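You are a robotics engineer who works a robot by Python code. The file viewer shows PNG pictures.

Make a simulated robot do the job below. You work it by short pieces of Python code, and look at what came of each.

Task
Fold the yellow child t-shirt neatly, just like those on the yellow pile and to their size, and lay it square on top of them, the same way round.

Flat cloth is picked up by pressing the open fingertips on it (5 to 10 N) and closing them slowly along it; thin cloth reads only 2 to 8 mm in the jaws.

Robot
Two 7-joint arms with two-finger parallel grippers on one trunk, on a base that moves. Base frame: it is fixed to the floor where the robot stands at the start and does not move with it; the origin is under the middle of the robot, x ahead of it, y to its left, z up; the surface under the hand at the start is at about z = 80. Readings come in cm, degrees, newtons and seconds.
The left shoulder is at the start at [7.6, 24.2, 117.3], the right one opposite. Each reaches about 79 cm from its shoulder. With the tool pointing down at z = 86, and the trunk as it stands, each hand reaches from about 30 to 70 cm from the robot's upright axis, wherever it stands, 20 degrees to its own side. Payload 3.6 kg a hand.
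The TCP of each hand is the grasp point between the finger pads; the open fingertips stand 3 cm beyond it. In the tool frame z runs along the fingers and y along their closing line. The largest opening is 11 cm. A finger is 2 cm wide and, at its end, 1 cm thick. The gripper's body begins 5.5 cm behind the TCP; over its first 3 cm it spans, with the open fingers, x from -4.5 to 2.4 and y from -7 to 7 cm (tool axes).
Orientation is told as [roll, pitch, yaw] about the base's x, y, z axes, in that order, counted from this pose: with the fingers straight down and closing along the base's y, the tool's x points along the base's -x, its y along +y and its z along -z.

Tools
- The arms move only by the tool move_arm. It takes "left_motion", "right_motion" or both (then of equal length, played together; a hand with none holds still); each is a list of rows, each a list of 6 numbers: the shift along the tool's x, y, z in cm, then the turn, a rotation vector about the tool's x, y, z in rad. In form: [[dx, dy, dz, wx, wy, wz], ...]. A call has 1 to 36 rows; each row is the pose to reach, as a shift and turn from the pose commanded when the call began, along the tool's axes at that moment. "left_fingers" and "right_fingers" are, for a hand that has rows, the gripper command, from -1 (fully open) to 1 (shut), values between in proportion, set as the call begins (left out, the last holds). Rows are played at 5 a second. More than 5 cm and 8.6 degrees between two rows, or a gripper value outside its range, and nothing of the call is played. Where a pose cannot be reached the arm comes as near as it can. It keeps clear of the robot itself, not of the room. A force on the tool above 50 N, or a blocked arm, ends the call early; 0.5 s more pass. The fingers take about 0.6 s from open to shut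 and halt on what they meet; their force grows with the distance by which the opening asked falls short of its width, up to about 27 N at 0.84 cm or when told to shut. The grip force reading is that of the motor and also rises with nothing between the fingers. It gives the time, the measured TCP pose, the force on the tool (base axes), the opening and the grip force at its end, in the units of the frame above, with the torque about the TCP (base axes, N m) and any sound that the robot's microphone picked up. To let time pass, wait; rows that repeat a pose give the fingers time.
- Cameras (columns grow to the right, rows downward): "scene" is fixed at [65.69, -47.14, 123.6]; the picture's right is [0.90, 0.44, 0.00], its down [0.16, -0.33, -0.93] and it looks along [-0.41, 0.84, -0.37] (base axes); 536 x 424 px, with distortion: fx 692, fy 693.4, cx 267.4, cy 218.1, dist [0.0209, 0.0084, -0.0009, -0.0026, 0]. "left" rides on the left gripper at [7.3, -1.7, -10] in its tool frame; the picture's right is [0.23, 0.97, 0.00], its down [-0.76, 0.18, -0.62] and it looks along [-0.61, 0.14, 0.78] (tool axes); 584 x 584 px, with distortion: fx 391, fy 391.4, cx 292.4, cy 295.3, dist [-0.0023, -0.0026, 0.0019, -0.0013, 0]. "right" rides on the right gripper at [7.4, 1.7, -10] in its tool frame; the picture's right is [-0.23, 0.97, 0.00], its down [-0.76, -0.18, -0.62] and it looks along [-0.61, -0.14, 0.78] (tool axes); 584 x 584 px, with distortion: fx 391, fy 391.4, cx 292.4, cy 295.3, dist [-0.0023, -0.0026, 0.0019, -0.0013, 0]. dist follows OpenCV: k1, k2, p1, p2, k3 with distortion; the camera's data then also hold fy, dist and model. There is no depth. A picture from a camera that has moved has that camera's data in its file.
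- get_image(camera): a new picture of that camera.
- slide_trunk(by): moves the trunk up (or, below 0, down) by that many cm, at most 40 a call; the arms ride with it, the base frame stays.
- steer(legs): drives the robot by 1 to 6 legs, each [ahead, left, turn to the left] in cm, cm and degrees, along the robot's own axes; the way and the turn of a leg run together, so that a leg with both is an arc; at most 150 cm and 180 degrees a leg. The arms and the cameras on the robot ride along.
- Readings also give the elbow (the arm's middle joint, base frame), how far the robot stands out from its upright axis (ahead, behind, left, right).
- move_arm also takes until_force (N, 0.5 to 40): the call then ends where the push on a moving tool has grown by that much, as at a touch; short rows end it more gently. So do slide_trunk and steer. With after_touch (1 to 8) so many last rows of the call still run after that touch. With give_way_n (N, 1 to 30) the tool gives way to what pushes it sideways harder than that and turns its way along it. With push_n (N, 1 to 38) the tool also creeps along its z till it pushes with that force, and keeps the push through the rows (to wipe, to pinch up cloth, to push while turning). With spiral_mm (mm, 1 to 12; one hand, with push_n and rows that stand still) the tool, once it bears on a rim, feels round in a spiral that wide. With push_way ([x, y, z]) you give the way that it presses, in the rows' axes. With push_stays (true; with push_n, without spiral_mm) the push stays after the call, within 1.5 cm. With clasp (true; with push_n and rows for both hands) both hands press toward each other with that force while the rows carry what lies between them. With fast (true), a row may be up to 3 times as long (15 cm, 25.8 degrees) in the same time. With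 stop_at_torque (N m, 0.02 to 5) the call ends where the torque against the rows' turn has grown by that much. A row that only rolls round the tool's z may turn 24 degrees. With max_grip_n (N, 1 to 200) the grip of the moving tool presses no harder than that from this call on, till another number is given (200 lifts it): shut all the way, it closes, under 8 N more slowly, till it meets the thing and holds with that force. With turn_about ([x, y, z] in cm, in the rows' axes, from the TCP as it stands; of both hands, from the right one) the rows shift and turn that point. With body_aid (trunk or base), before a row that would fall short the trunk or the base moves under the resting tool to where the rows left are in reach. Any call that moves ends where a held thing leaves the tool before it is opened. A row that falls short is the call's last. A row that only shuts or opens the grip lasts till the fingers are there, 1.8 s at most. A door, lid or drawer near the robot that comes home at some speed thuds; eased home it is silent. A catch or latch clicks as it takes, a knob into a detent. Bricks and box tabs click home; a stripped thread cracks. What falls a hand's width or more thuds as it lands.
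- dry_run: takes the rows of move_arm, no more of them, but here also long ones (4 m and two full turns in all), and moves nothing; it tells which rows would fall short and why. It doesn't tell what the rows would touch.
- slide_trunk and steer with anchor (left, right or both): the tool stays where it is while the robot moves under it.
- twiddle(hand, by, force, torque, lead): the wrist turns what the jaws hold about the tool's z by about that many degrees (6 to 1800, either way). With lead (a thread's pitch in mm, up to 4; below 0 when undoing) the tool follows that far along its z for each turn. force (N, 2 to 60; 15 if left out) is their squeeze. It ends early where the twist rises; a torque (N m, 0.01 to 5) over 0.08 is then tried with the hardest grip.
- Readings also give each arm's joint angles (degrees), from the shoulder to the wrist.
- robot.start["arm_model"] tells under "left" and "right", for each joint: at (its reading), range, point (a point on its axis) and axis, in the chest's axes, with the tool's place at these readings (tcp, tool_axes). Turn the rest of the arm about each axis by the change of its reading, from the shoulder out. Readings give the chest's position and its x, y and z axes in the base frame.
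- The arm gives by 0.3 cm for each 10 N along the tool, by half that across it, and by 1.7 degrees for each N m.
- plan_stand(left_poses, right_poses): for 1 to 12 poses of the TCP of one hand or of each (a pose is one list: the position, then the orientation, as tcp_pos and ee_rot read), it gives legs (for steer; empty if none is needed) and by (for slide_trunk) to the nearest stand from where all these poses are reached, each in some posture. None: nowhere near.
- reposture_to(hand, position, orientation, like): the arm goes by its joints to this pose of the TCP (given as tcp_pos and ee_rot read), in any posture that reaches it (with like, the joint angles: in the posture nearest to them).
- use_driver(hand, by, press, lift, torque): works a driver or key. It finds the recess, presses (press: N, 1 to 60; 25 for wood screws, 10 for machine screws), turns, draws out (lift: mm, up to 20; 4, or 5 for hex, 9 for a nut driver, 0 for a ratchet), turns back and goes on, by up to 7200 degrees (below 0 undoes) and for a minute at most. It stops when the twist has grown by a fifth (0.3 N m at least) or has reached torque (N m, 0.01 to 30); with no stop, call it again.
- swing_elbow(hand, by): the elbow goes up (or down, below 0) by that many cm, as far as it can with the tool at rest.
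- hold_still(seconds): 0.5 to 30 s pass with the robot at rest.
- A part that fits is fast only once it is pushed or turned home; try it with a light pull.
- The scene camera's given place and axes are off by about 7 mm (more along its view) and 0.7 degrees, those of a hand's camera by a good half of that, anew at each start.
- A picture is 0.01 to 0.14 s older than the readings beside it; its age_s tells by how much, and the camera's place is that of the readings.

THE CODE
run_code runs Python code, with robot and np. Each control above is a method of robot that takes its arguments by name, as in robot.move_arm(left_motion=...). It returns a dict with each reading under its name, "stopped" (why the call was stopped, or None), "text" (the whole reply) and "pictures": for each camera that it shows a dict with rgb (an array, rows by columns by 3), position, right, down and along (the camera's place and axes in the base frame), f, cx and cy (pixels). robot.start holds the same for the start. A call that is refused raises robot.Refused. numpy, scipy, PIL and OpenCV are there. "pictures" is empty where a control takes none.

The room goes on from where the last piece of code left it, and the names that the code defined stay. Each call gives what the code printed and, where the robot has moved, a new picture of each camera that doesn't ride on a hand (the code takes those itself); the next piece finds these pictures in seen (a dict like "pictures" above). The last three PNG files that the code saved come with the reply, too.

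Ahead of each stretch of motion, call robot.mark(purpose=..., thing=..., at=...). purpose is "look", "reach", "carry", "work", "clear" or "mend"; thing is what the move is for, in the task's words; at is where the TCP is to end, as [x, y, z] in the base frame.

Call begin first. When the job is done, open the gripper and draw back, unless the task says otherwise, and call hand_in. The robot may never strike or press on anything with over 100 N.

Request:
begin()

```text
The code runs in /workdir/runs/start0.
time_s: 0.0
left_tcp_pos: [34.36, 32.37, 110.96]
left_ee_rot: [0.2, 0.3, 0.5]
left_wrist_force: [0.0, 0.0, 0.0]
left_torque: [0.0, 0.0, 0.0]
left_width: 11.0
left_grasp_force: 0.0
left_joint angles: [152.9, 74.1, -121.8, 129.9, 154.7, -120.6, 95.1]
left_elbow: [15.3, 53.51, 125.2]
right_tcp_pos: [44.42, -9.75, 110.2]
right_ee_rot: [-0.4, 0.3, 0.4]
right_wrist_force: [0.0, 0.0, 0.0]
right_torque: [0.0, 0.0, 0.0]
right_width: 11.0
right_grasp_force: 0.2
right_joint angles: [124.5, 28.6, -99.2, 104.6, -101.5, 106.9, -140.6]
right_elbow: [33.79, -36.6, 129.31]
trunk travel left (down, up): [-28.9, 47.4]
robot x, y, heading: [0.03, -0.01, 0.2]
stands out: [50.0, 27.0, 61.0, 43.0]
chest position: [5.72, -0.01, 117.64]
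chest axes: [[0.9875, 0.0, -0.1575], [0.0, 1.0, -0.0001], [0.1575, 0.0001, 0.9875]]
at 0 s; pictures: scene
```

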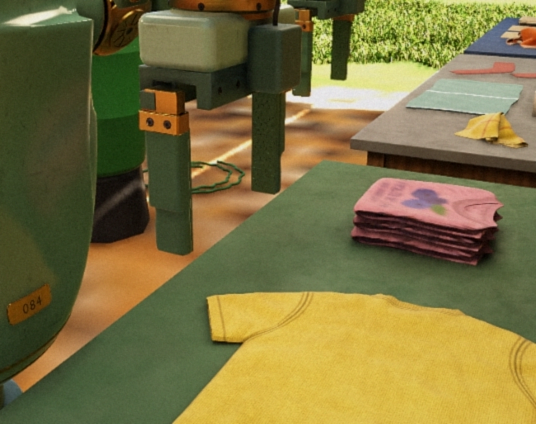

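```python
from PIL import Image
import cv2
print(robot.start.keys())
def save(p,name,scale=1):
    im=Image.fromarray(np.asarray(p['rgb']).astype(np.uint8))
    if scale!=1: im=im.resize((int(im.width*scale),int(im.height*scale)),Image.LANCZOS)
    im.save(name)
P={}
for c in ['left','right','scene']:
    r=robot.get_image(camera=c)
    p=r['pictures'][c]; P[c]=p
    print(c,{k:v for k,v in p.items() if k!='rgb'})
    save(p,c+'0.png',1.7 if c!='scene' else 2)
print(robot.start['arm_model'])
```

```text
dict_keys(['stopped', 'text', 'time_s', 'left_tcp_pos', 'left_ee_rot', 'left_wrist_force', 'left_torque', 'left_width', 'left_grasp_force', 'left_joint angles', 'left_elbow', 'right_tcp_pos', 'right_ee_rot', 'right_wrist_force', 'right_torque', 'right_width', 'right_grasp_force', 'right_joint angles', 'right_elbow', 'trunk travel left (down, up)', 'robot x, y, heading', 'stands out', 'chest position', 'chest axes', 'pictures', 'arm_model'])
left {'position': array([ 27.16,  30.5 , 121.02]), 'right': array([-0.2352,  0.9719,  0.0054]), 'down': array([0.7644, 0.1816, 0.6186]), 'along': array([ 0.6003,  0.1496, -0.7857]), 'f': 391.0, 'cx': 292.4, 'cy': 295.3, 'fy': 391.4, 'dist': array([-0.0023, -0.0026,  0.0019, -0.0013,  0.    ]), 'model': 'radial', 'age_s': 0.023}
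right {'position': array([ 36.97,  -7.99, 120.19]), 'right': array([ 0.2213,  0.9752, -0.0068]), 'down': array([ 0.766 , -0.1695,  0.6201]), 'along': array([ 0.6036, -0.1424, -0.7845]), 'f': 391.0, 'cx': 292.4, 'cy': 295.3, 'fy': 391.4, 'dist': array([-0.0023, -0.0026,  0.0019, -0.0013,  0.    ]), 'model': 'radial', 'age_s': 0.033}
scene {'position': array([ 65.69, -47.14, 123.6 ]), 'right': array([0.8983, 0.4394, 0.    ]), 'down': array([ 0.1612, -0.3296, -0.9303]), 'along': array([-0.4087,  0.8357, -0.3669]), 'f': 692.0, 'cx': 267.4, 'cy': 218.1, 'fy': 693.4, 'dist': array([ 0.0209,  0.0084, -0.0009, -0.0026,  0.    ]), 'model': 'radial', 'age_s': 0.07}
{'left': {'at': [152.86, 74.15, -121.81, 129.95, 154.74, -120.64, 95.08], 'range': [[-66.0, 170.0], [-23.0, 147.0], [-147.0, 147.0], [2.0, 144.0], [-164.0, 164.0], [-164.0, 164.0], [-172.0, 172.0]], 'point': [[1.94, 17.35, 0.02], [1.94, 24.16, 0.02], [3.1, 33.16, 2.3], [8.28, 53.49, 9.03], [15.34, 47.88, 12.49], [26.41, 32.29, 16.75], [27.25, 32.31, 11.32]], 'axis': [[0.0, -1.0, -0.0001], [-0.8901, -0.0001, 0.4558], [-0.1245, -0.9619, -0.2432], [0.5254, 0.1441, -0.8386], [-0.5654, 0.7956, -0.2175], [-0.9292, 0.0677, 0.3634], [-0.152, -0.0037, 0.9884]], 'slides': [False, False, False, False, False, False, False], 'tcp': [29.3, 32.36, -2.03], 'tool_axes': [[-0.9883, -0.0083, -0.152], [-0.0087, 1.0, 0.0024], [0.152, 0.0037, -0.9884]]}, 'right': {'at': [124.47, 28.58, -99.23, 104.65, -101.55, 106.9, -140.57], 'range': [[-66.0, 170.0], [-23.0, 147.0], [-147.0, 147.0], [2.0, 144.0], [-164.0, 164.0], [-164.0, 164.0], [-172.0, 172.0]], 'point': [[1.94, -17.38, 0.02], [1.94, -24.18, 0.02], [8.71, -28.66, 4.67], [25.92, -36.59, 15.93], [30.91, -28.45, 17.48], [36.42, -9.66, 17.58], [37.26, -9.69, 12.15]], 'axis': [[0.0, -1.0, -0.0001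], [0.5664, 0.0001, -0.8241], [0.7237, -0.4785, 0.4973], [-0.4958, 0.1407, 0.8569], [0.2814, 0.9596, 0.0053], [-0.4703, 0.6623, -0.5832], [0.1533, -0.006, -0.9882]], 'slides': [False, False, False, False, False, False, False], 'tcp': [39.33, -9.77, -1.19], 'tool_axes': [[-0.9882, -0.0062, -0.1532], [-0.0052, 1.0, -0.0069], [0.1533, -0.006, -0.9882]]}}
at 0 s; pictures: left0.png, right0.png, scene0.png
```

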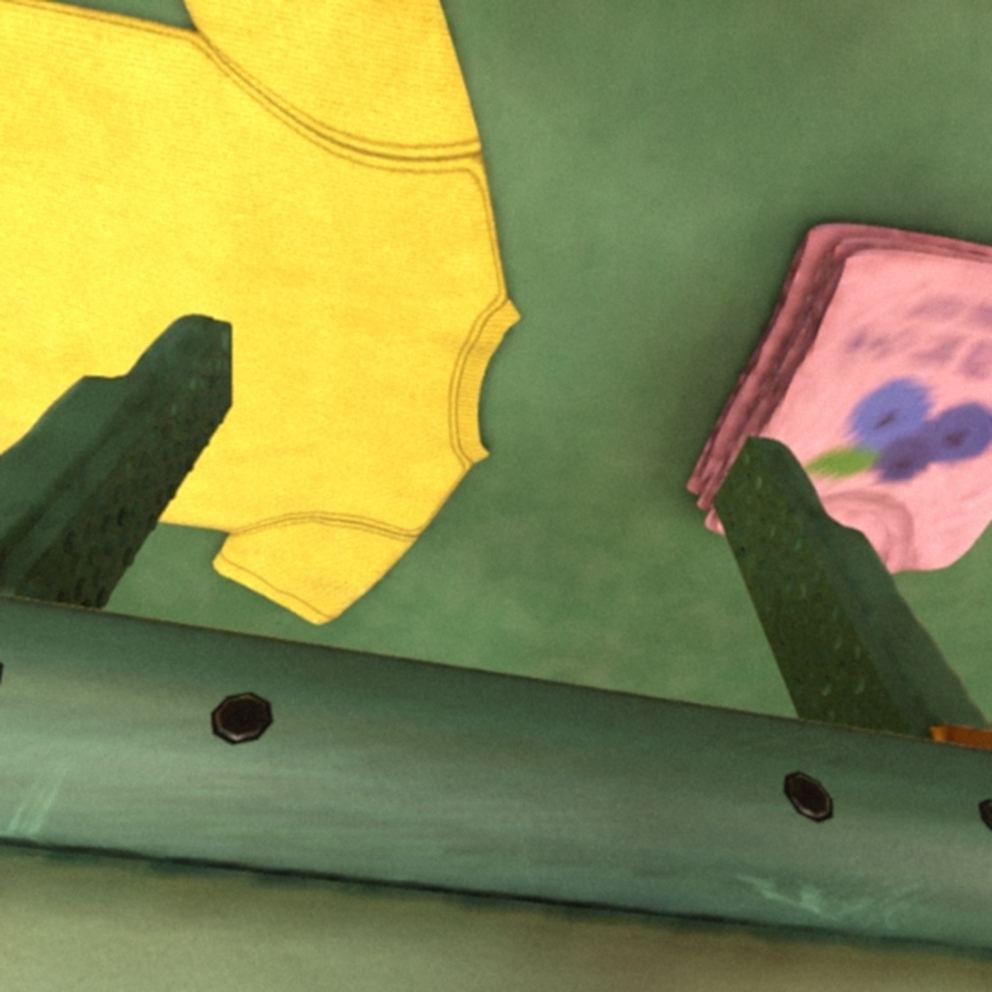

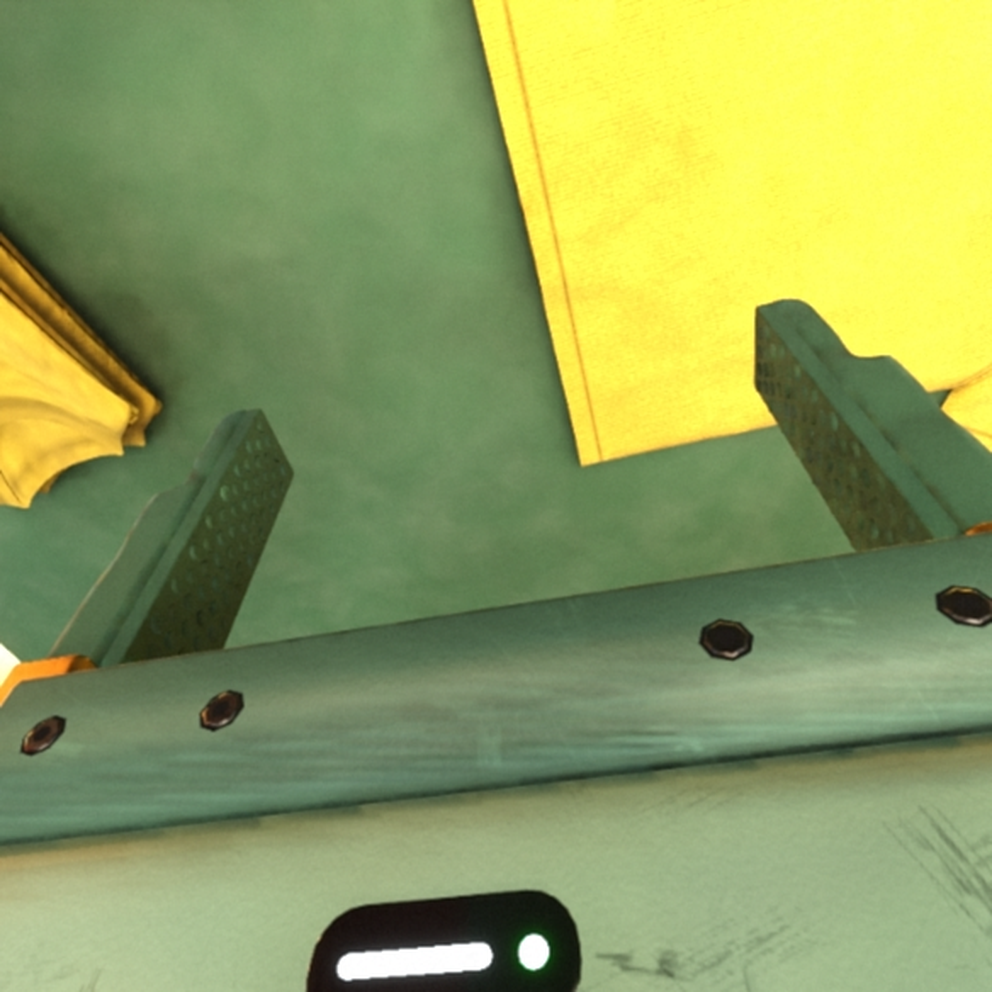

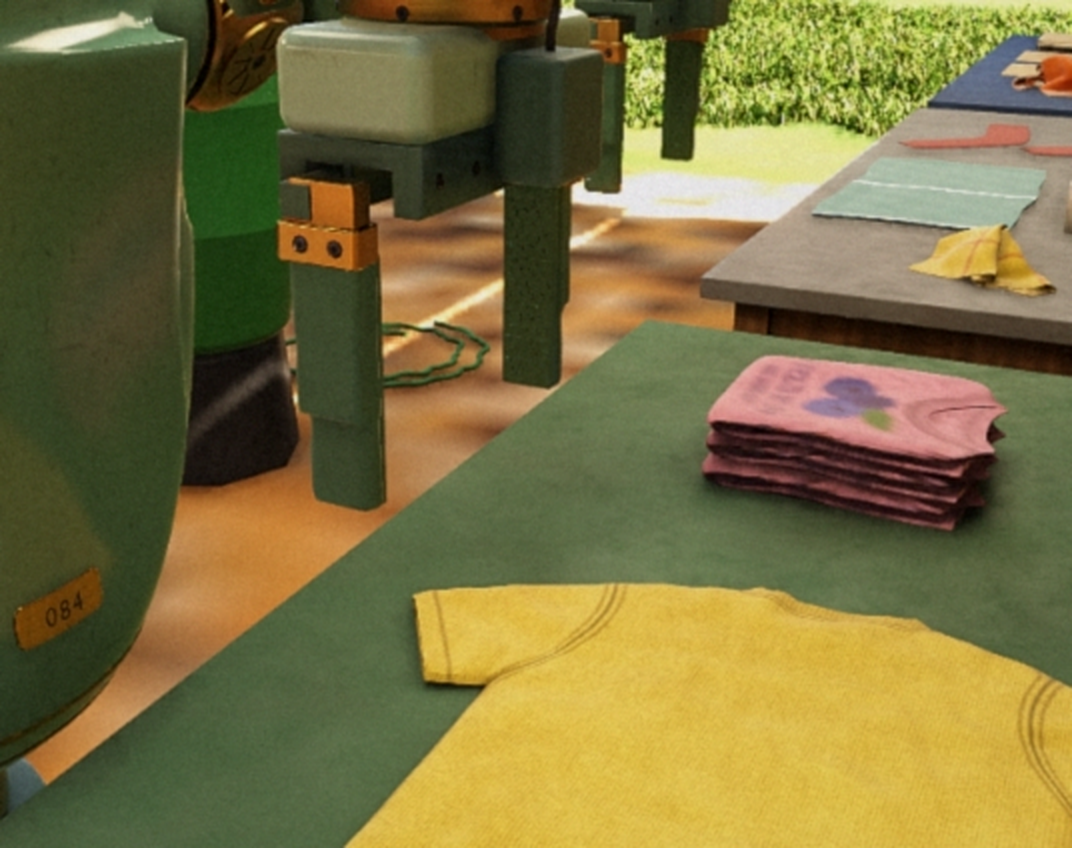

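```python
def Kof(p): return np.array([[p['f'],0,p['cx']],[0,p.get('fy',p['f']),p['cy']],[0,0,1.]])
def Rof(p): return np.array([p['right'],p['down'],p['along']],float)
def proj(p,X):
    X=np.asarray(X,float).reshape(-1,3)
    c=(X-np.asarray(p['position']))@Rof(p).T
    z=np.maximum(c[:,2],1e-3)
    x=c[:,0]/z;y=c[:,1]/z
    k1,k2,p1,p2,k3=p['dist']; r2=np.minimum(x*x+y*y,3)
    f=1+k1*r2+k2*r2*r2+k3*r2**3
    xd=x*f+2*p1*x*y+p2*(r2+2*x*x); yd=y*f+p1*(r2+2*y*y)+2*p2*x*y
    u=np.stack([p['f']*xd+p['cx'],p['fy']*yd+p['cy']],1)
    u[c[:,2]<1]=-1e4
    return u
def ray(p,uv):
    n=cv2.undistortPoints(np.array(uv,float).reshape(1,1,2),Kof(p),np.asarray(p['dist'],float)).ravel()
    d=np.array([n[0],n[1],1])@Rof(p); return d/np.linalg.norm(d)
def back(p,uv,z=80,s=1):
    uv=(np.array(uv,float)+.5)/s-.5
    d=ray(p,uv);o=np.asarray(p['position']);return o+d*(z-o[2])/d[2]
def tri(obs):
    A=np.zeros((3,3));b=np.zeros(3)
    for p,uv,s in obs:
        d=ray(p,(np.array(uv,float)+.5)/s-.5);M=np.eye(3)-np.outer(d,d);A+=M;b+=M@np.asarray(p['position'])
    X=np.linalg.solve(A,b)
    return X,[np.linalg.norm(np.cross(X-p['position'],ray(p,(np.array(uv,float)+.5)/s-.5))) for p,uv,s in obs]
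def ortho(p,z=80,xr=(20,100),yr=(-60,70),s=8,grid=True,step=10):
    # up=+x, left=+y
    xs=xr[1]-(np.arange(int((xr[1]-xr[0])*s))+.5)/s; ys=yr[1]-(np.arange(int((yr[1]-yr[0])*s))+.5)/s
    X,Y=np.meshgrid(xs,ys,indexing='ij')
    u=proj(p,np.stack([X,Y,np.full_like(X,z)],-1)).reshape(X.shape+(2,)).astype(np.float32)
    im=cv2.remap(np.ascontiguousarray(p['rgb']).astype(np.uint8),u[...,0],u[...,1],cv2.INTER_CUBIC)
    if grid: im=dogrid(im,xr,yr,s,step)
    return im
def dogrid(im,xr,yr,s,step=10):
    o=im.copy()
    for x in range(int(np.ceil(xr[0]/step)*step),int(xr[1])+1,step):
        r=int(round((xr[1]-x)*s));cv2.line(o,(0,r),(im.shape[1],r),(255,255,255),1)
    for y in range(int(np.ceil(yr[0]/step)*step),int(yr[1])+1,step):
        c=int(round((yr[1]-y)*s));cv2.line(o,(c,0),(c,im.shape[0]),(255,255,255),1)
    im=cv2.addWeighted(im,.65,o,.35,0)
    for x in range(int(np.ceil(xr[0]/step)*step),int(xr[1])+1,step):
        r=int(round((xr[1]-x)*s));cv2.putText(im,str(x),(2,r-2),0,.45,(0,255,255),1)
    for y in range(int(np.ceil(yr[0]/step)*step),int(yr[1])+1,step):
        c=int(round((yr[1]-y)*s));cv2.putText(im,str(y),(c+2,12),0,.45,(0,255,255),1)
    return im
for c in P: Image.fromarray(ortho(P[c])).save('o_'+c+'.png')
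print(tri([(P['left'],(215,567),1.7),(P['scene'],(1072,0),2)]))
print('collar near',tri([(P['left'],(519,318),1.7),(P['scene'],(762,589),2)]))
print('collar far',tri([(P['left'],(487,457),1.7),(P['scene'],(918,620),2)]))
print('armpit near',tri([(P['left'],(193,30),1.7),(P['scene'],(485,686),2)]))
print('far armpit',tri([(P['left'],(230,533),1.7),(P['right'],(950,392),1.7)]))
print('shoulder near',tri([(P['left'],(482,152),1.7),(P['scene'],(617,584),2)]))
```

```text
(array([ 51.32570686,  26.17804886, 111.63682282]), [np.float64(9.797259638697511), np.float64(9.797259638697511)])
collar near (array([43.09297874, 35.87905337, 79.32047166]), [np.float64(0.6613198207637654), np.float64(0.6613198207637717)])
collar far (array([53.7505521 , 36.15632913, 79.63231638]), [np.float64(0.9070453394018959), np.float64(0.9070453394018914)])
armpit near (array([32.15222069, 15.85982144, 79.51130476]), [np.float64(0.5399756791918626), np.float64(0.5399756791918754)])
far armpit (array([66.39811087, 17.71998091, 79.3050174 ]), [np.float64(0.6176156240619305), np.float64(0.617615624061946)])
shoulder near (array([34.14238893, 31.40079661, 79.5961743 ]), [np.float64(0.5790564364860705), np.float64(0.5790564364860603)])
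at 0 s; pictures: o_left.png, o_right.png, o_scene.png
```

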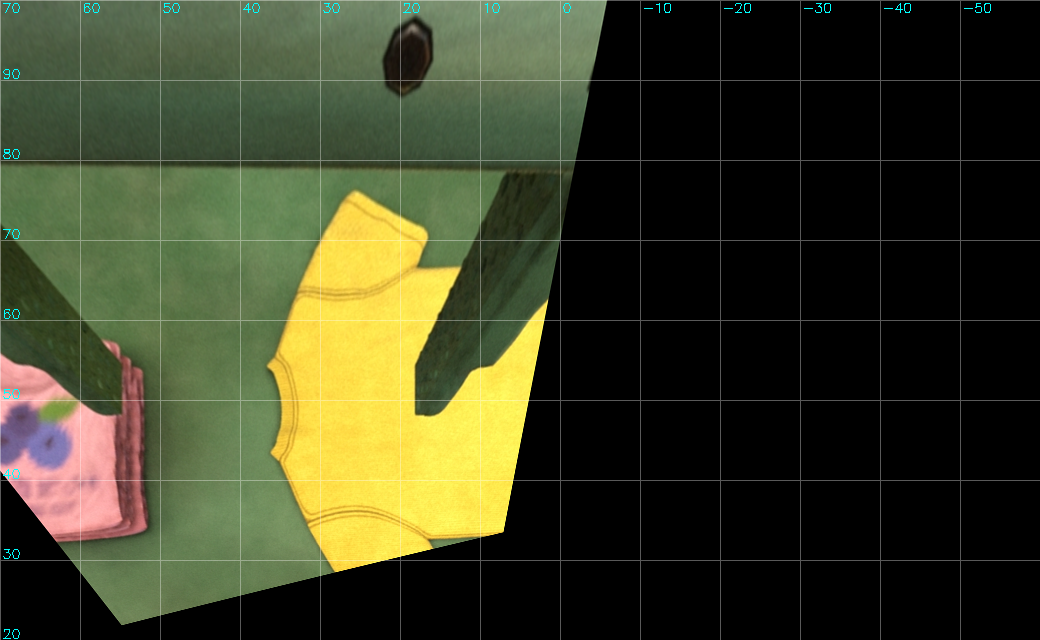

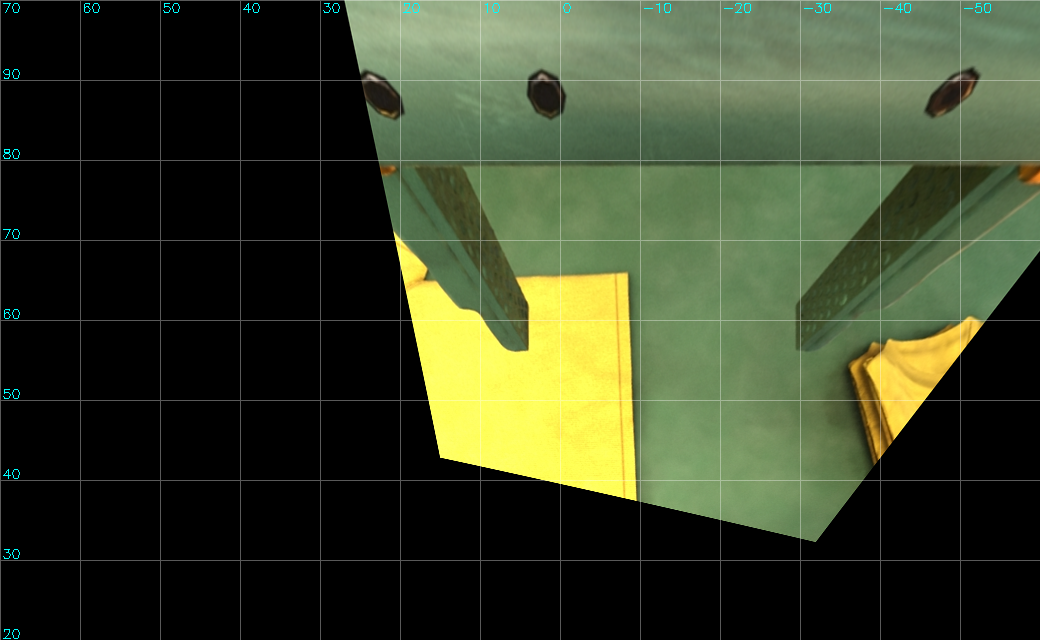

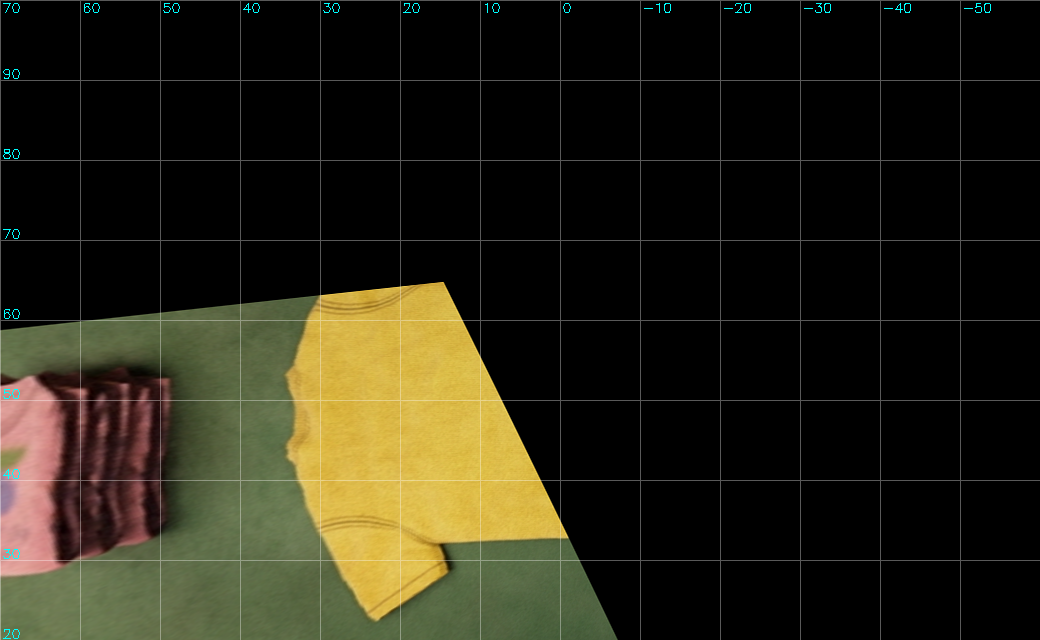

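```python
from scipy.spatial.transform import Rotation as Rot, Slerp
R0=np.diag([-1.,1,-1])
def RM(rpy): return Rot.from_euler('xyz',rpy,degrees=True).as_matrix()@R0
def RPY(R): return Rot.from_matrix(R@R0).as_euler('xyz',degrees=True)
S=dict(robot.start)
CMD={h:(np.array(S[h+'_tcp_pos'],float),RM(S[h+'_ee_rot'])) for h in ['left','right']}
def sync(h):
    CMD[h]=(np.array(S[h+'_tcp_pos'],float),RM(S[h+'_ee_rot']))
def rows_of(h,poses):
    p0,Rr=CMD[h]
    return [list(map(float,np.r_[Rr.T@(np.asarray(p)-p0),Rot.from_matrix(Rr.T@R).as_rotvec()])) for p,R in poses]
def line(a,b,n,ease=False):
    sl=Slerp([0,1],Rot.from_matrix([a[1],b[1]]));out=[]
    for i in range(1,n+1):
        t=i/n
        if ease: t=0.5*t+0.5*(1-np.cos(np.pi*t))/2
        out.append((np.asarray(a[0])*(1-t)+np.asarray(b[0])*t,sl(t).as_matrix()))
    return out
def nsteps(a,b,d=3.5,ang=6.3):
    return max(1,int(np.ceil(max(np.linalg.norm(np.asarray(a[0])-b[0])/d,np.degrees(Rot.from_matrix(a[1].T@b[1]).magnitude())/ang))))
def show(r,hs=('left','right')):
    print('t',r['time_s'],'stopped',r['stopped'])
    for h in hs:
        print(' ',h,r[h+'_tcp_pos'],r[h+'_ee_rot'],'F',r[h+'_wrist_force'],'w',r[h+'_width'],'g',r[h+'_grasp_force'],'elb',r[h+'_elbow'],'q',r[h+'_joint angles'])
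def play(L=None,Rr=None,lf=None,rf=None,quiet=False,**kw):
    a=dict(kw)
    if L is not None: a['left_motion']=rows_of('left',L)
    if Rr is not None: a['right_motion']=rows_of('right',Rr)
    if lf is not None: a['left_fingers']=lf
    if rf is not None: a['right_fingers']=rf
    r=robot.move_arm(**a); S.update(r)
    for h,T in (('left',L),('right',Rr)):
        if T is None: continue
        if r['stopped'] or 'push_n' in kw or np.linalg.norm(np.array(r[h+'_tcp_pos'])-T[-1][0])>1.0: sync(h)
        else: CMD[h]=(np.array(T[-1][0],float),T[-1][1])
    if not quiet: show(r,[h for h,T in (('left',L),('right',Rr)) if T is not None])
    return r
def dry(L=None,Rr=None):
    a={}
    if L is not None: a['left_motion']=rows_of('left',L)
    if Rr is not None: a['right_motion']=rows_of('right',Rr)
    r=robot.dry_run(**a); print(r['text']); return r
def pic(c): return robot.get_image(camera=c)['pictures'][c]
for uv in [(640,322),(10,812),(300,590),(1072,375)]: print(back(P['scene'],uv,79.5,2))
tgt=(np.array([35.,-44,112]),RM([0,0,0]))
T=line(CMD['right'],tgt,10,True)
dry(Rr=T)
```

```text
[11.84474856 89.16072131 79.5       ]
[15.41902034 -5.59302058 79.5       ]
[14.67075785 20.92098302 79.5       ]
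[56.53214171 91.05411743 79.5       ]
right hand would fall short: row 7, 8, 9, 10 (row 7: joint 1, 3, 7 at its end (1 is at the shoulder); short by 0.6 cm and 0.0 degrees; another posture of the arm reaches the last pose; with body_aid the robot looks for a place from which the rows are in reach)
at 0 s; pictures: scene
```

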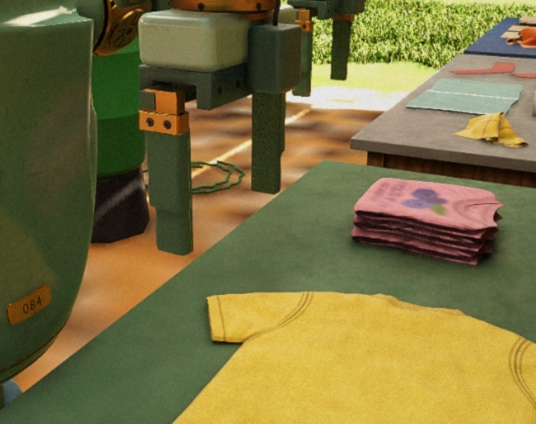

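```python
for pos,rpy in [([38,-42,108],[0,0,0]),([40,-40,110],[0,0,-20]),([38,-42,106],[0,10,0]),([42,-42,108],[0,15,0]),([40,-36,108],[0,10,-25]),([42,-34,108],[0,5,-40]),([38,-42,106],[0,5,15]),([44,-30,106],[0,0,-50])]:
    print(pos,rpy)
    dry(Rr=line(CMD['right'],(np.array(pos,float),RM(rpy)),12,True))
```

```text
[38, -42, 108] [0, 0, 0]
right hand would fall short: row 10, 11, 12 (row 10: joint 3, 7 at its end (1 is at the shoulder); short by 2.2 cm and 0.0 degrees; another posture of the arm reaches the last pose; with body_aid the robot looks for a place from which the rows are in reach)
[40, -40, 110] [0, 0, -20]
every row is in reach
[38, -42, 106] [0, 10, 0]
right hand would fall short: row 9, 10, 11, 12 (row 9: joint 3, 7 at its end (1 is at the shoulder); short by 1.1 cm and 0.0 degrees; another posture of the arm reaches the last pose; with body_aid the robot looks for a place from which the rows are in reach)
[42, -42, 108] [0, 15, 0]
right hand would fall short: row 8, 9, 10, 11, 12 (row 8: joint 7 at its end (1 is at the shoulder); short by 1.9 cm and 1.0 degrees; another posture of the arm reaches the last pose; with body_aid the robot looks for a place from which the rows are in reach)
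[40, -36, 108] [0, 10, -25]
every row is in reach
[42, -34, 108] [0, 5, -40]
every row is in reach
[38, -42, 106] [0, 5, 15]
right hand would fall short: row 8, 9, 10, 11, 12 (row 8: joint 3, 7 at its end (1 is at the shoulder); short by 1.8 cm and 1.0 degrees; another posture of the arm reaches the last pose; with body_aid the robot looks for a place from which the rows are in reach)
[44, -30, 106] [0, 0, -50]
every row is in reach
at 0 s; pictures: scene
```

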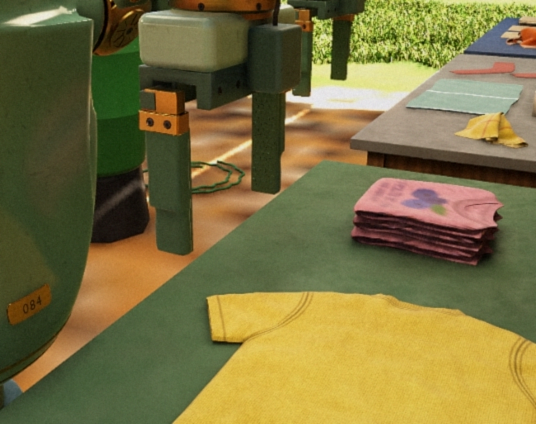

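```python
def vcam(h,pos,R):
    p=dict(P[h]); Rs=RM(robot.start[h+'_ee_rot']); ps=np.array(robot.start[h+'_tcp_pos'])
    D=R@Rs.T
    p['position']=np.array(pos)+D@(P[h]['position']-ps)
    for k in ['right','down','along']: p[k]=D@P[h][k]
    return p
pile=np.array([(54,-36,80),(34,-41,80),(30,-59,84),(50,-55,84)],float)
for pos,rpy in [([40,-40,110],[0,0,-20]),([40,-36,108],[0,10,-25]),([40,-38,110],[0,14,-25]),([42,-40,110],[0,14,-20]),([42,-38,110],[0,18,-25])]:
    print(pos,rpy,proj(vcam('right',pos,RM(rpy)),pile).round().tolist())
    dry(Rr=line(CMD['right'],(np.array(pos,float),RM(rpy)),12,True))
```

```text
[40, -40, 110] [0, 0, -20] [[394.0, 189.0], [243.0, 33.0], [48.0, 127.0], [228.0, 264.0]]
every row is in reach
[40, -36, 108] [0, 10, -25] [[382.0, 260.0], [222.0, 133.0], [49.0, 226.0], [221.0, 343.0]]
every row is in reach
[40, -38, 110] [0, 14, -25] [[398.0, 263.0], [248.0, 139.0], [81.0, 225.0], [240.0, 343.0]]
every row is in reach
[42, -40, 110] [0, 14, -20] [[397.0, 246.0], [255.0, 102.0], [72.0, 176.0], [230.0, 315.0]]
right hand would fall short: row 12 (row 12: joint 3, 7 at its end (1 is at the shoulder); short by 1.4 cm and 1.0 degrees; another posture of the arm reaches the last pose; with body_aid the robot looks for a place from which the rows are in reach)
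[42, -38, 110] [0, 18, -25] [[392.0, 269.0], [241.0, 144.0], [74.0, 226.0], [231.0, 349.0]]
every row is in reach
at 0 s; pictures: scene
```

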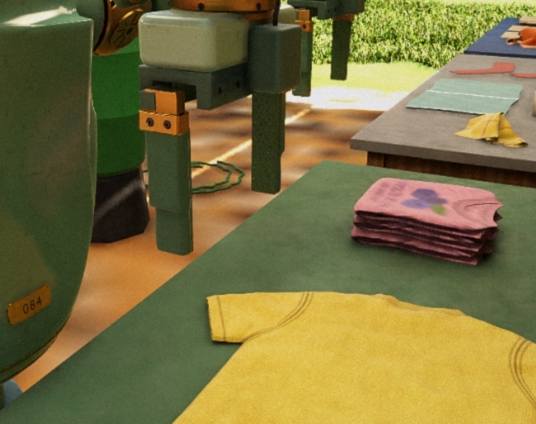

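```python
robot.mark(purpose='look',thing='yellow pile',at=[40,-40,110])
play(Rr=line(CMD['right'],(np.array([40,-40,110.]),RM([0,0,-20])),10,True))
P1=pic('right'); save(P1,'r1.png',1.8)
Image.fromarray(ortho(P1,84,(20,70),(-75,-25),18,step=5)).save('o1.png')
```

```text
t 2.5 stopped None
  right [39.95, -39.99, 109.96] [0.3, 0.1, -19.8] F [0.5, 0.2, 0.0] w 11.0 g 0.1 elb [15.39, -54.1, 122.59] q [140.7, 77.6, -114.7, 113.5, -120.2, 126.4, -169.5]
at 2 s; pictures: scene, r1.png, o1.png
```

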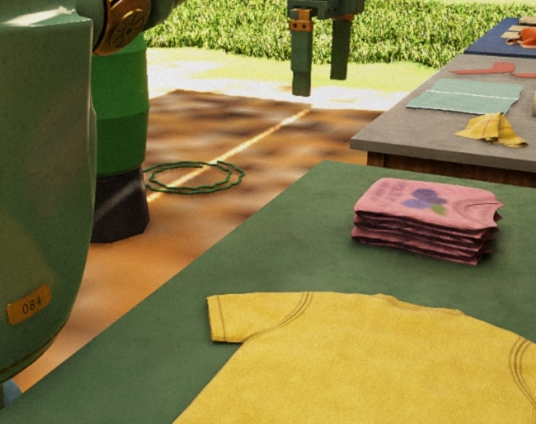

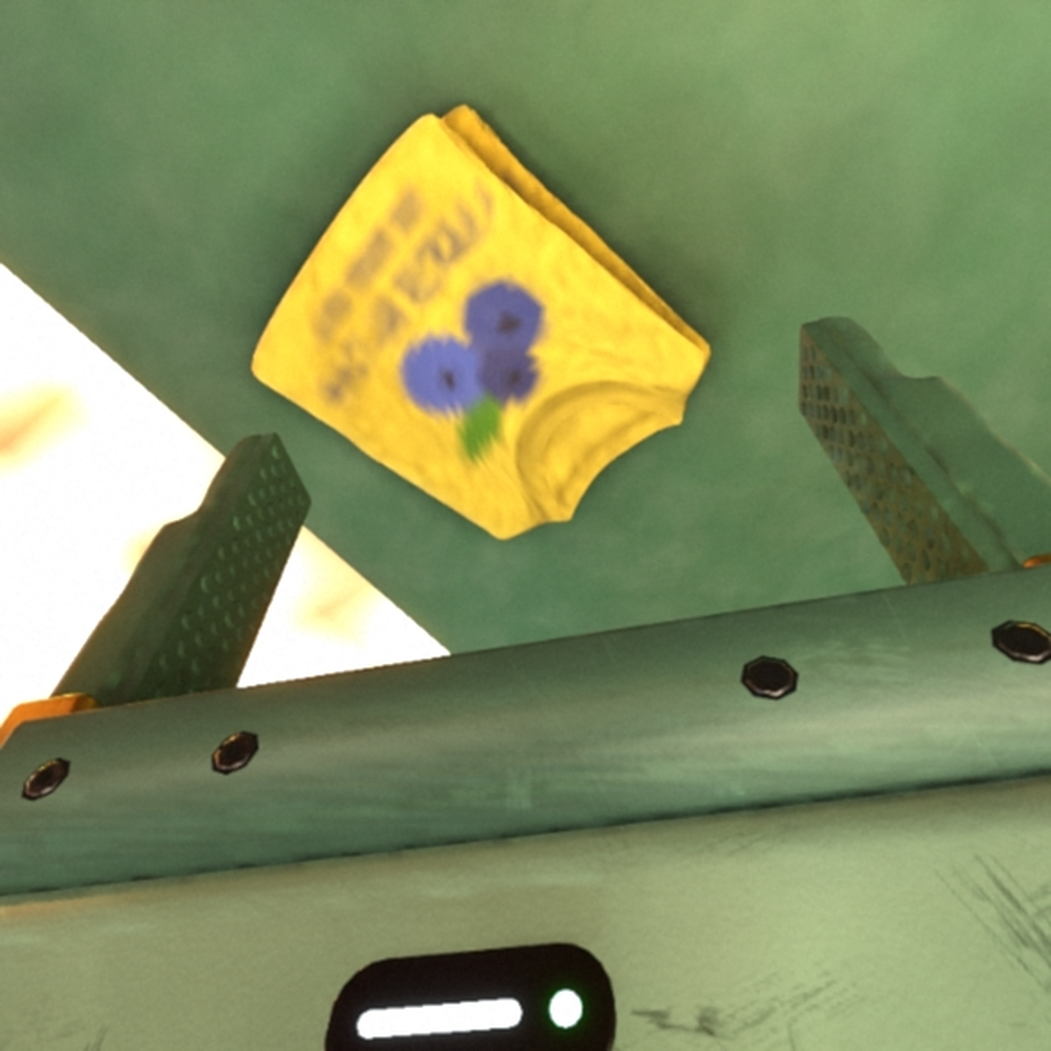

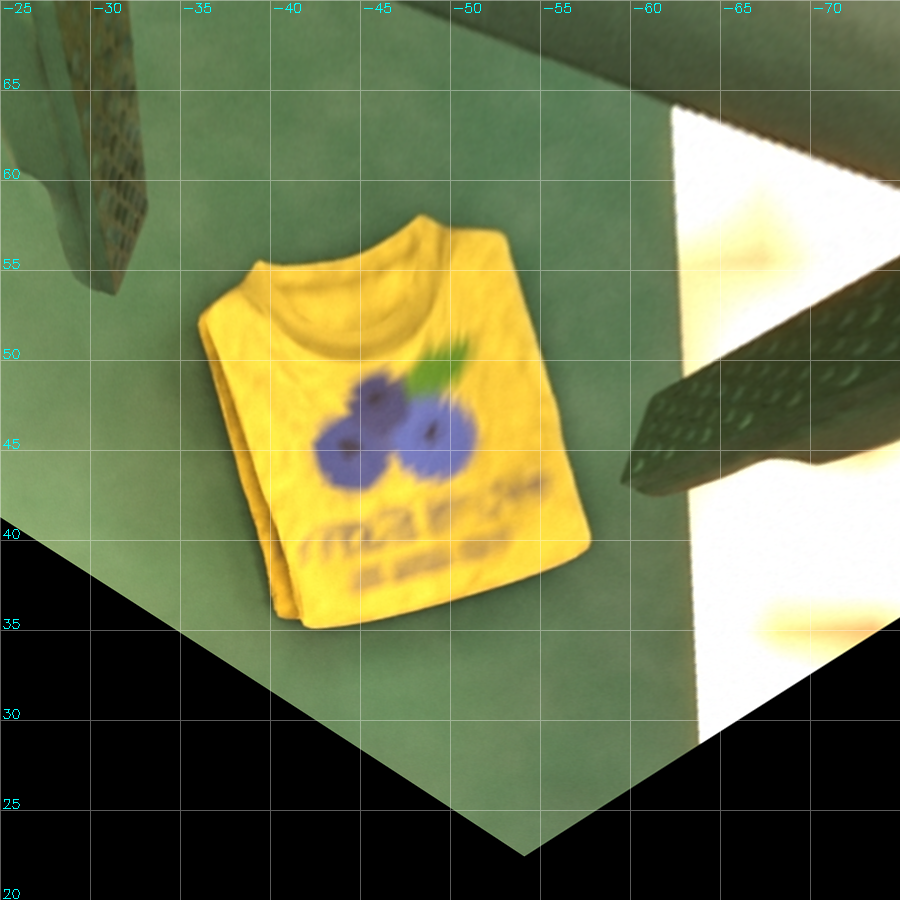

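```python
def crop(p,box,s,name,gamma=1):
    a=np.asarray(p['rgb']).astype(np.uint8)
    if gamma!=1: a=(255*(a/255.)**gamma).astype(np.uint8)
    im=Image.fromarray(a).crop(box); im=im.resize((im.width*s,im.height*s),Image.BICUBIC); im.save(name)
crop(P['right'],(0,120,120,320),6,'c0.png')
crop(P1,(130,45,410,315),4,'c1.png')
crop(P['scene'],(340,165,515,275),6,'c2.png',0.7)
print(tri([(P['right'],(124,454),1.7),(P1,(682,422),1.8)]))
print(tri([(P['right'],(27,507),1.7),(P1,(570,519),1.8)]))
```

```text
(array([ 56.67653704, -39.42019896,  81.9141621 ]), [np.float64(0.08649493802974344), np.float64(0.08649493802973321)])
(array([ 59.24401968, -48.9488909 ,  82.08795766]), [np.float64(0.08027787970018348), np.float64(0.08027787970018754)])
at 2 s; pictures: c0.png, c1.png, c2.png
```

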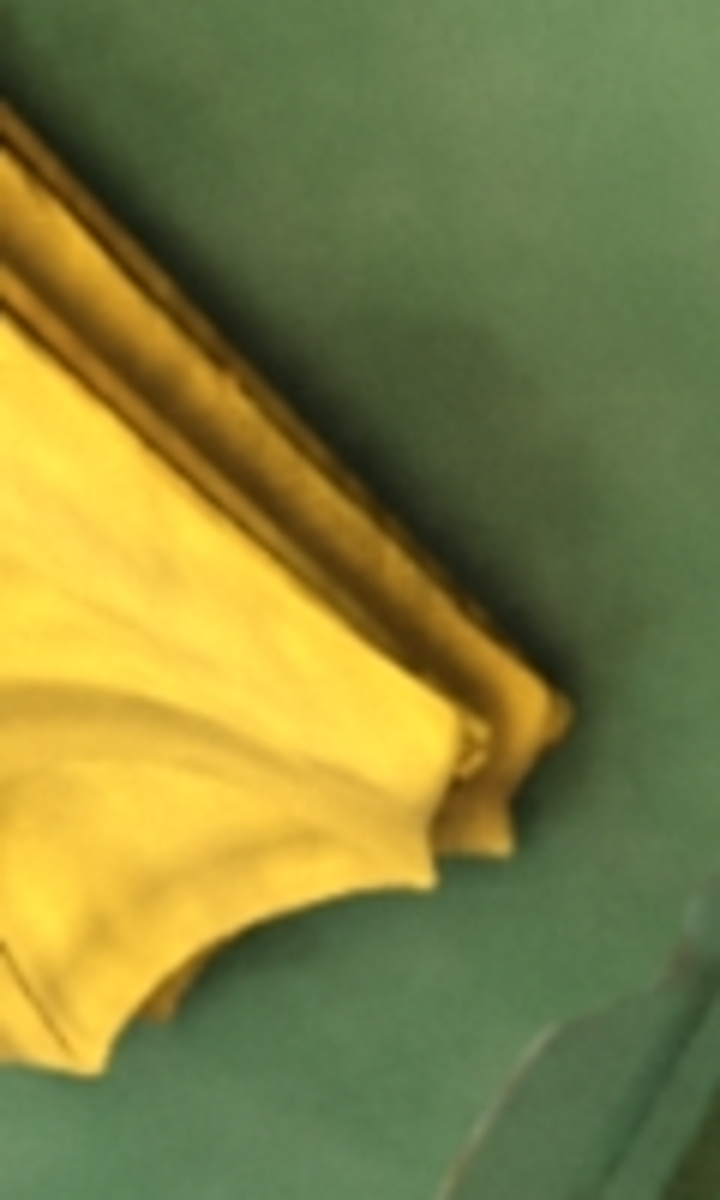

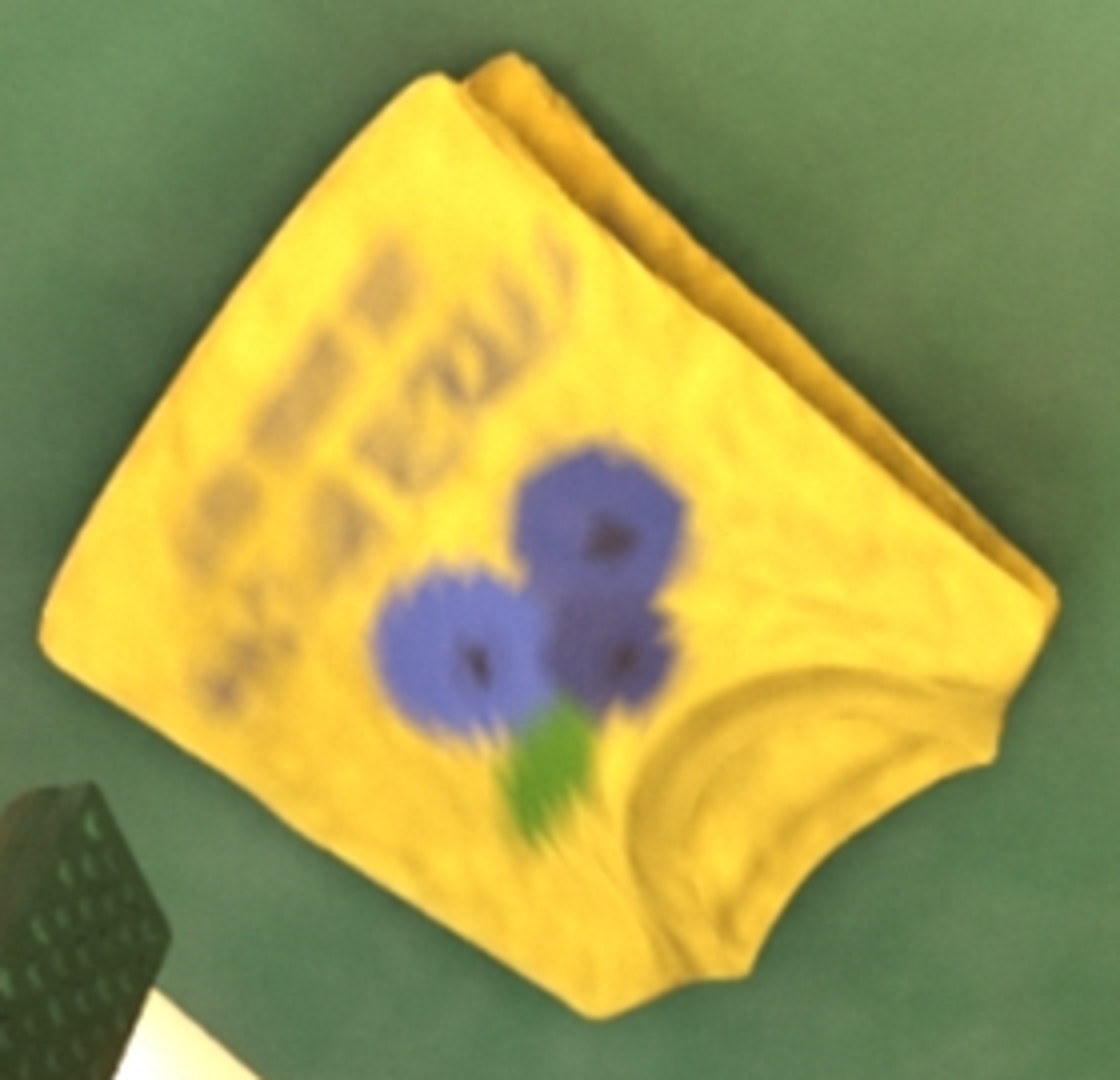

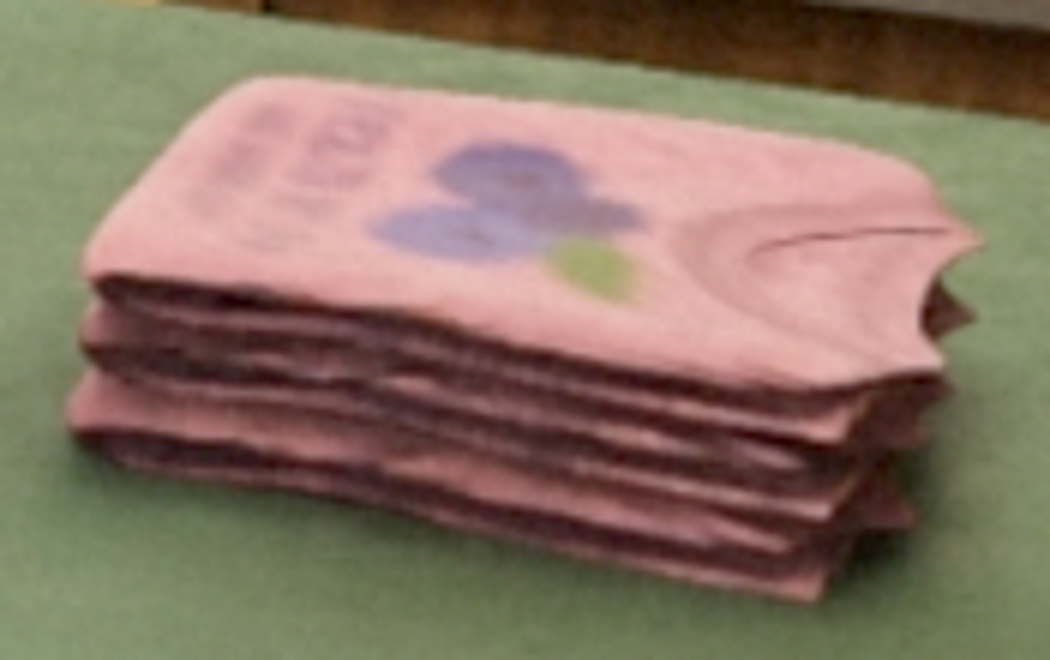

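```python
def c1(u,v): return (130+(u+.5)/4-.5,45+(v+.5)/4-.5)
names={'botL':(440,68),'botR':(35,645),'shR':(597,1022),'shL':(1045,605),'colL':(995,762),'colR':(748,975),'botmid':(205,340),'low_botL':(515,52),'low_shL':(1060,600),'midL':(740,345),'midR':(320,848)}
for z in (82,83):
    Q={k:back(P1,c1(*v),z) for k,v in names.items()}
    print(z,{k:v[:2].round(1).tolist() for k,v in Q.items()})
    d=lambda a,b:np.linalg.norm(Q[a]-Q[b]).round(1)
    ang=lambda a,b:np.degrees(np.arctan2(*(Q[b]-Q[a])[[1,0]])).round(1)
    print('w bottom',d('botL','botR'),'w sh',d('shL','shR'),'wmid',d('midL','midR'),'len',d('botL','shL'),d('botR','shR'),'collar',d('colL','colR'),'len to collar tips',np.linalg.norm((Q['colL']+Q['colR'])/2-Q['botmid']))
    print('angles',ang('botL','shL'),ang('botR','shR'),ang('botR','botL')-90,ang('colR','colL')-90,ang('shR','shL')-90)
zt=79.5
for n,uv in dict(colN=(519,318),colF=(487,457),armN=(193,30),armF=(230,533),shN=(482,152),shF=(420,535),slF1=(322,625),slF2=(213,567),sideN=(10,2),sideF=(160,523)).items(): print(n,back(P['left'],uv,zt,1.7).round(1))
for n,uv in dict(hemF=(582,465),hemN=(473,2),sideF=(775,427),armF=(950,392)).items(): print('R',n,back(P['right'],uv,zt,1.7).round(1))
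for n,uv in dict(colN=(762,589),colF=(918,620),armN=(485,686),shN=(617,584),sl1=(413,595),sl2=(426,683),side=(346,846)).items(): print('S',n,back(P['scene'],uv,zt,2).round(1))
Image.fromarray(ortho(P1,82.5,(30,65),(-65,-30),28,step=5)).save('o1.png')
```

```text
82 {'botL': [35.3, -42.2], 'botR': [39.9, -59.1], 'shR': [58.5, -53.9], 'shL': [53.3, -36.4], 'colL': [56.8, -39.5], 'colR': [59.4, -49.0], 'botmid': [36.7, -50.1], 'low_botL': [35.9, -40.7], 'low_shL': [53.4, -36.1], 'midL': [43.5, -39.7], 'midR': [48.8, -56.9]}
w bottom 17.5 w sh 18.2 wmid 18.0 len 18.9 19.2 collar 9.9 len to collar tips 22.231308114895327
angles 17.6 15.6 15.400000000000006 15.5 16.400000000000006
83 {'botL': [35.2, -42.0], 'botR': [39.8, -58.5], 'shR': [57.8, -53.4], 'shL': [52.8, -36.4], 'colL': [56.2, -39.4], 'colR': [58.8, -48.7], 'botmid': [36.6, -49.7], 'low_botL': [35.8, -40.5], 'low_shL': [52.9, -36.1], 'midL': [43.2, -39.6], 'midR': [48.4, -56.4]}
w bottom 17.1 w sh 17.7 wmid 17.5 len 18.4 18.7 collar 9.6 len to collar tips 21.645194006936045
angles 17.6 15.6 15.400000000000006 15.5 16.400000000000006
colN [43.7 36.2 79.5]
colF [54.8 36.6 79.5]
armN [32.6 16.1 79.5]
armF [67.  17.8 79.5]
shN [34.7 31.7 79.5]
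shF [63.7 33.  79.5]
slF1 [76.7 26.  79.5]
slF2 [71.3 16.4 79.5]
sideN [33.5  7.3 79.5]
sideF [67.2 12.3 79.5]
R hemF [66.2 -8.4 79.5]
R hemN [37.5 -9.6 79.5]
R sideF [65.9  5.5 79.5]
R armF [65.5 17.2 79.5]
S colN [42.8 34.8 79.5]
S colF [53.2 35.1 79.5]
S armN [31.6 15.7 79.5]
S shN [33.6 31.1 79.5]
S sl1 [21.9 23.6 79.5]
S sl2 [28.3 14.4 79.5]
S side [32.4 -0.4 79.5]
at 2 s; pictures: o1.png
```

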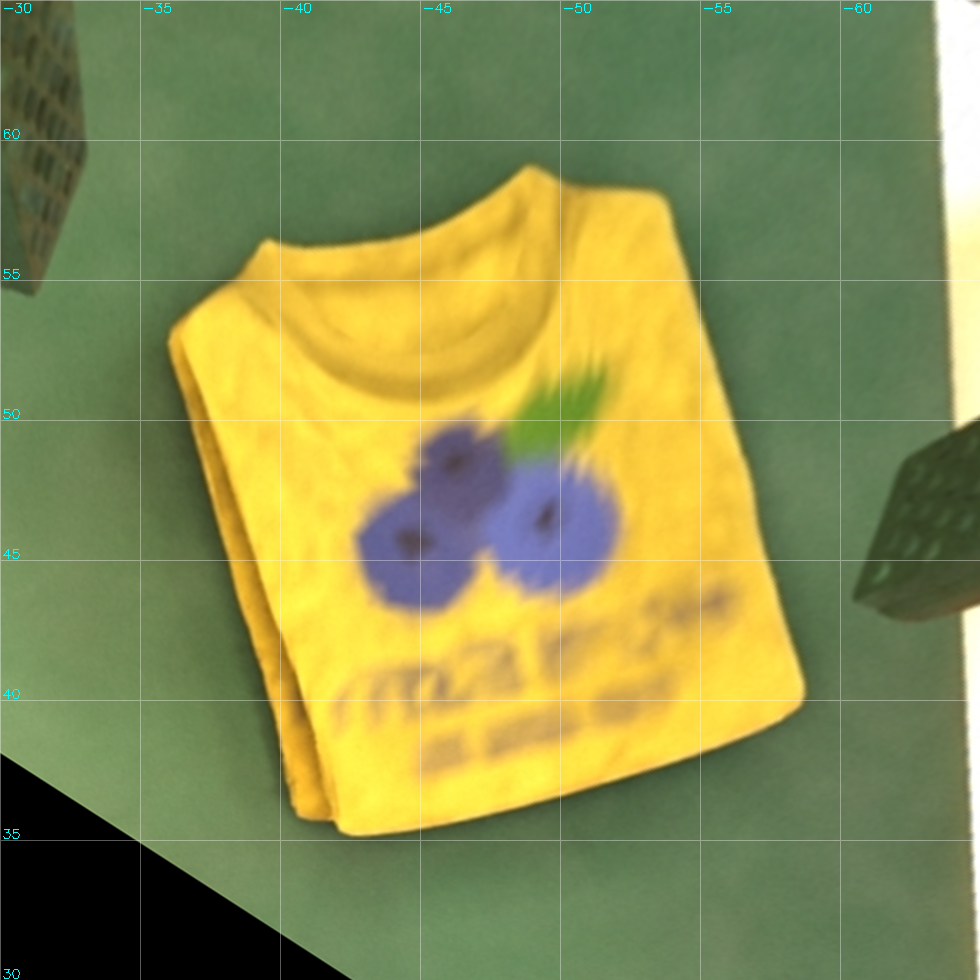

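```python
def toolpts(h,pts,S_=None):
    S_=S_ or S
    return np.array(S_[h+'_tcp_pos'])+np.asarray(pts,float)@RM(S_[h+'_ee_rot']).T
fp=[(x,s*y,3) for s in(-1,1) for x in(-1,1) for y in (5.5,6.5)]
ims=[]
for h,p,S_ in (('left',P['left'],robot.start),('right',P1,S)):
    u=proj(p,toolpts(h,fp,S_)); print(h,u.round(1).tolist())
    for k in (0,4):
        c=u[k:k+4].mean(0).astype(int); a=np.asarray(p['rgb'])[c[1]-40:c[1]+50,c[0]-45:c[0]+45]
        a=(255*(a/255.)**.6).astype(np.uint8)
        a=cv2.resize(a,None,fx=6,fy=6,interpolation=cv2.INTER_CUBIC)
        for q in u[k:k+4]: cv2.circle(a,(int((q[0]-c[0]+45.5)*6),int((q[1]-c[1]+40.5)*6)),4,(255,0,0),-1)
        ims.append(a)
Image.fromarray(np.vstack([np.hstack(ims[:2]),np.hstack(ims[2:])])).save('f.png')
def ps(L=None,R=None):
    a={}
    if L: a['left_poses']=L
    if R: a['right_poses']=R
    r=robot.plan_stand(**a); print(r['text'] if isinstance(r,dict) else r); return r
r=ps([[26,20,82.5,0,0,0],[55,21,83,0,45,0]],[[35,-7,82.5,0,0,0],[48,-7,83,0,45,0]])
r=ps([[73,21,82.5,0,0,0],[43,21,83,0,-40,0]],[[65,-6,82.5,0,0,0],[53,-6,83,0,-40,0]])
```

```text
left [[145.4, 229.9], [117.8, 224.6], [145.5, 179.8], [115.3, 173.5], [417.3, 283.1], [439.4, 287.5], [439.0, 242.5], [462.7, 247.6]]
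right [[170.4, 287.9], [148.3, 292.2], [148.9, 247.7], [125.2, 252.7], [441.5, 235.5], [468.8, 230.3], [441.6, 186.2], [471.5, 180.0]]
legs: None
by: None
legs: None
by: None
at 2 s; pictures: scene, f.png
```

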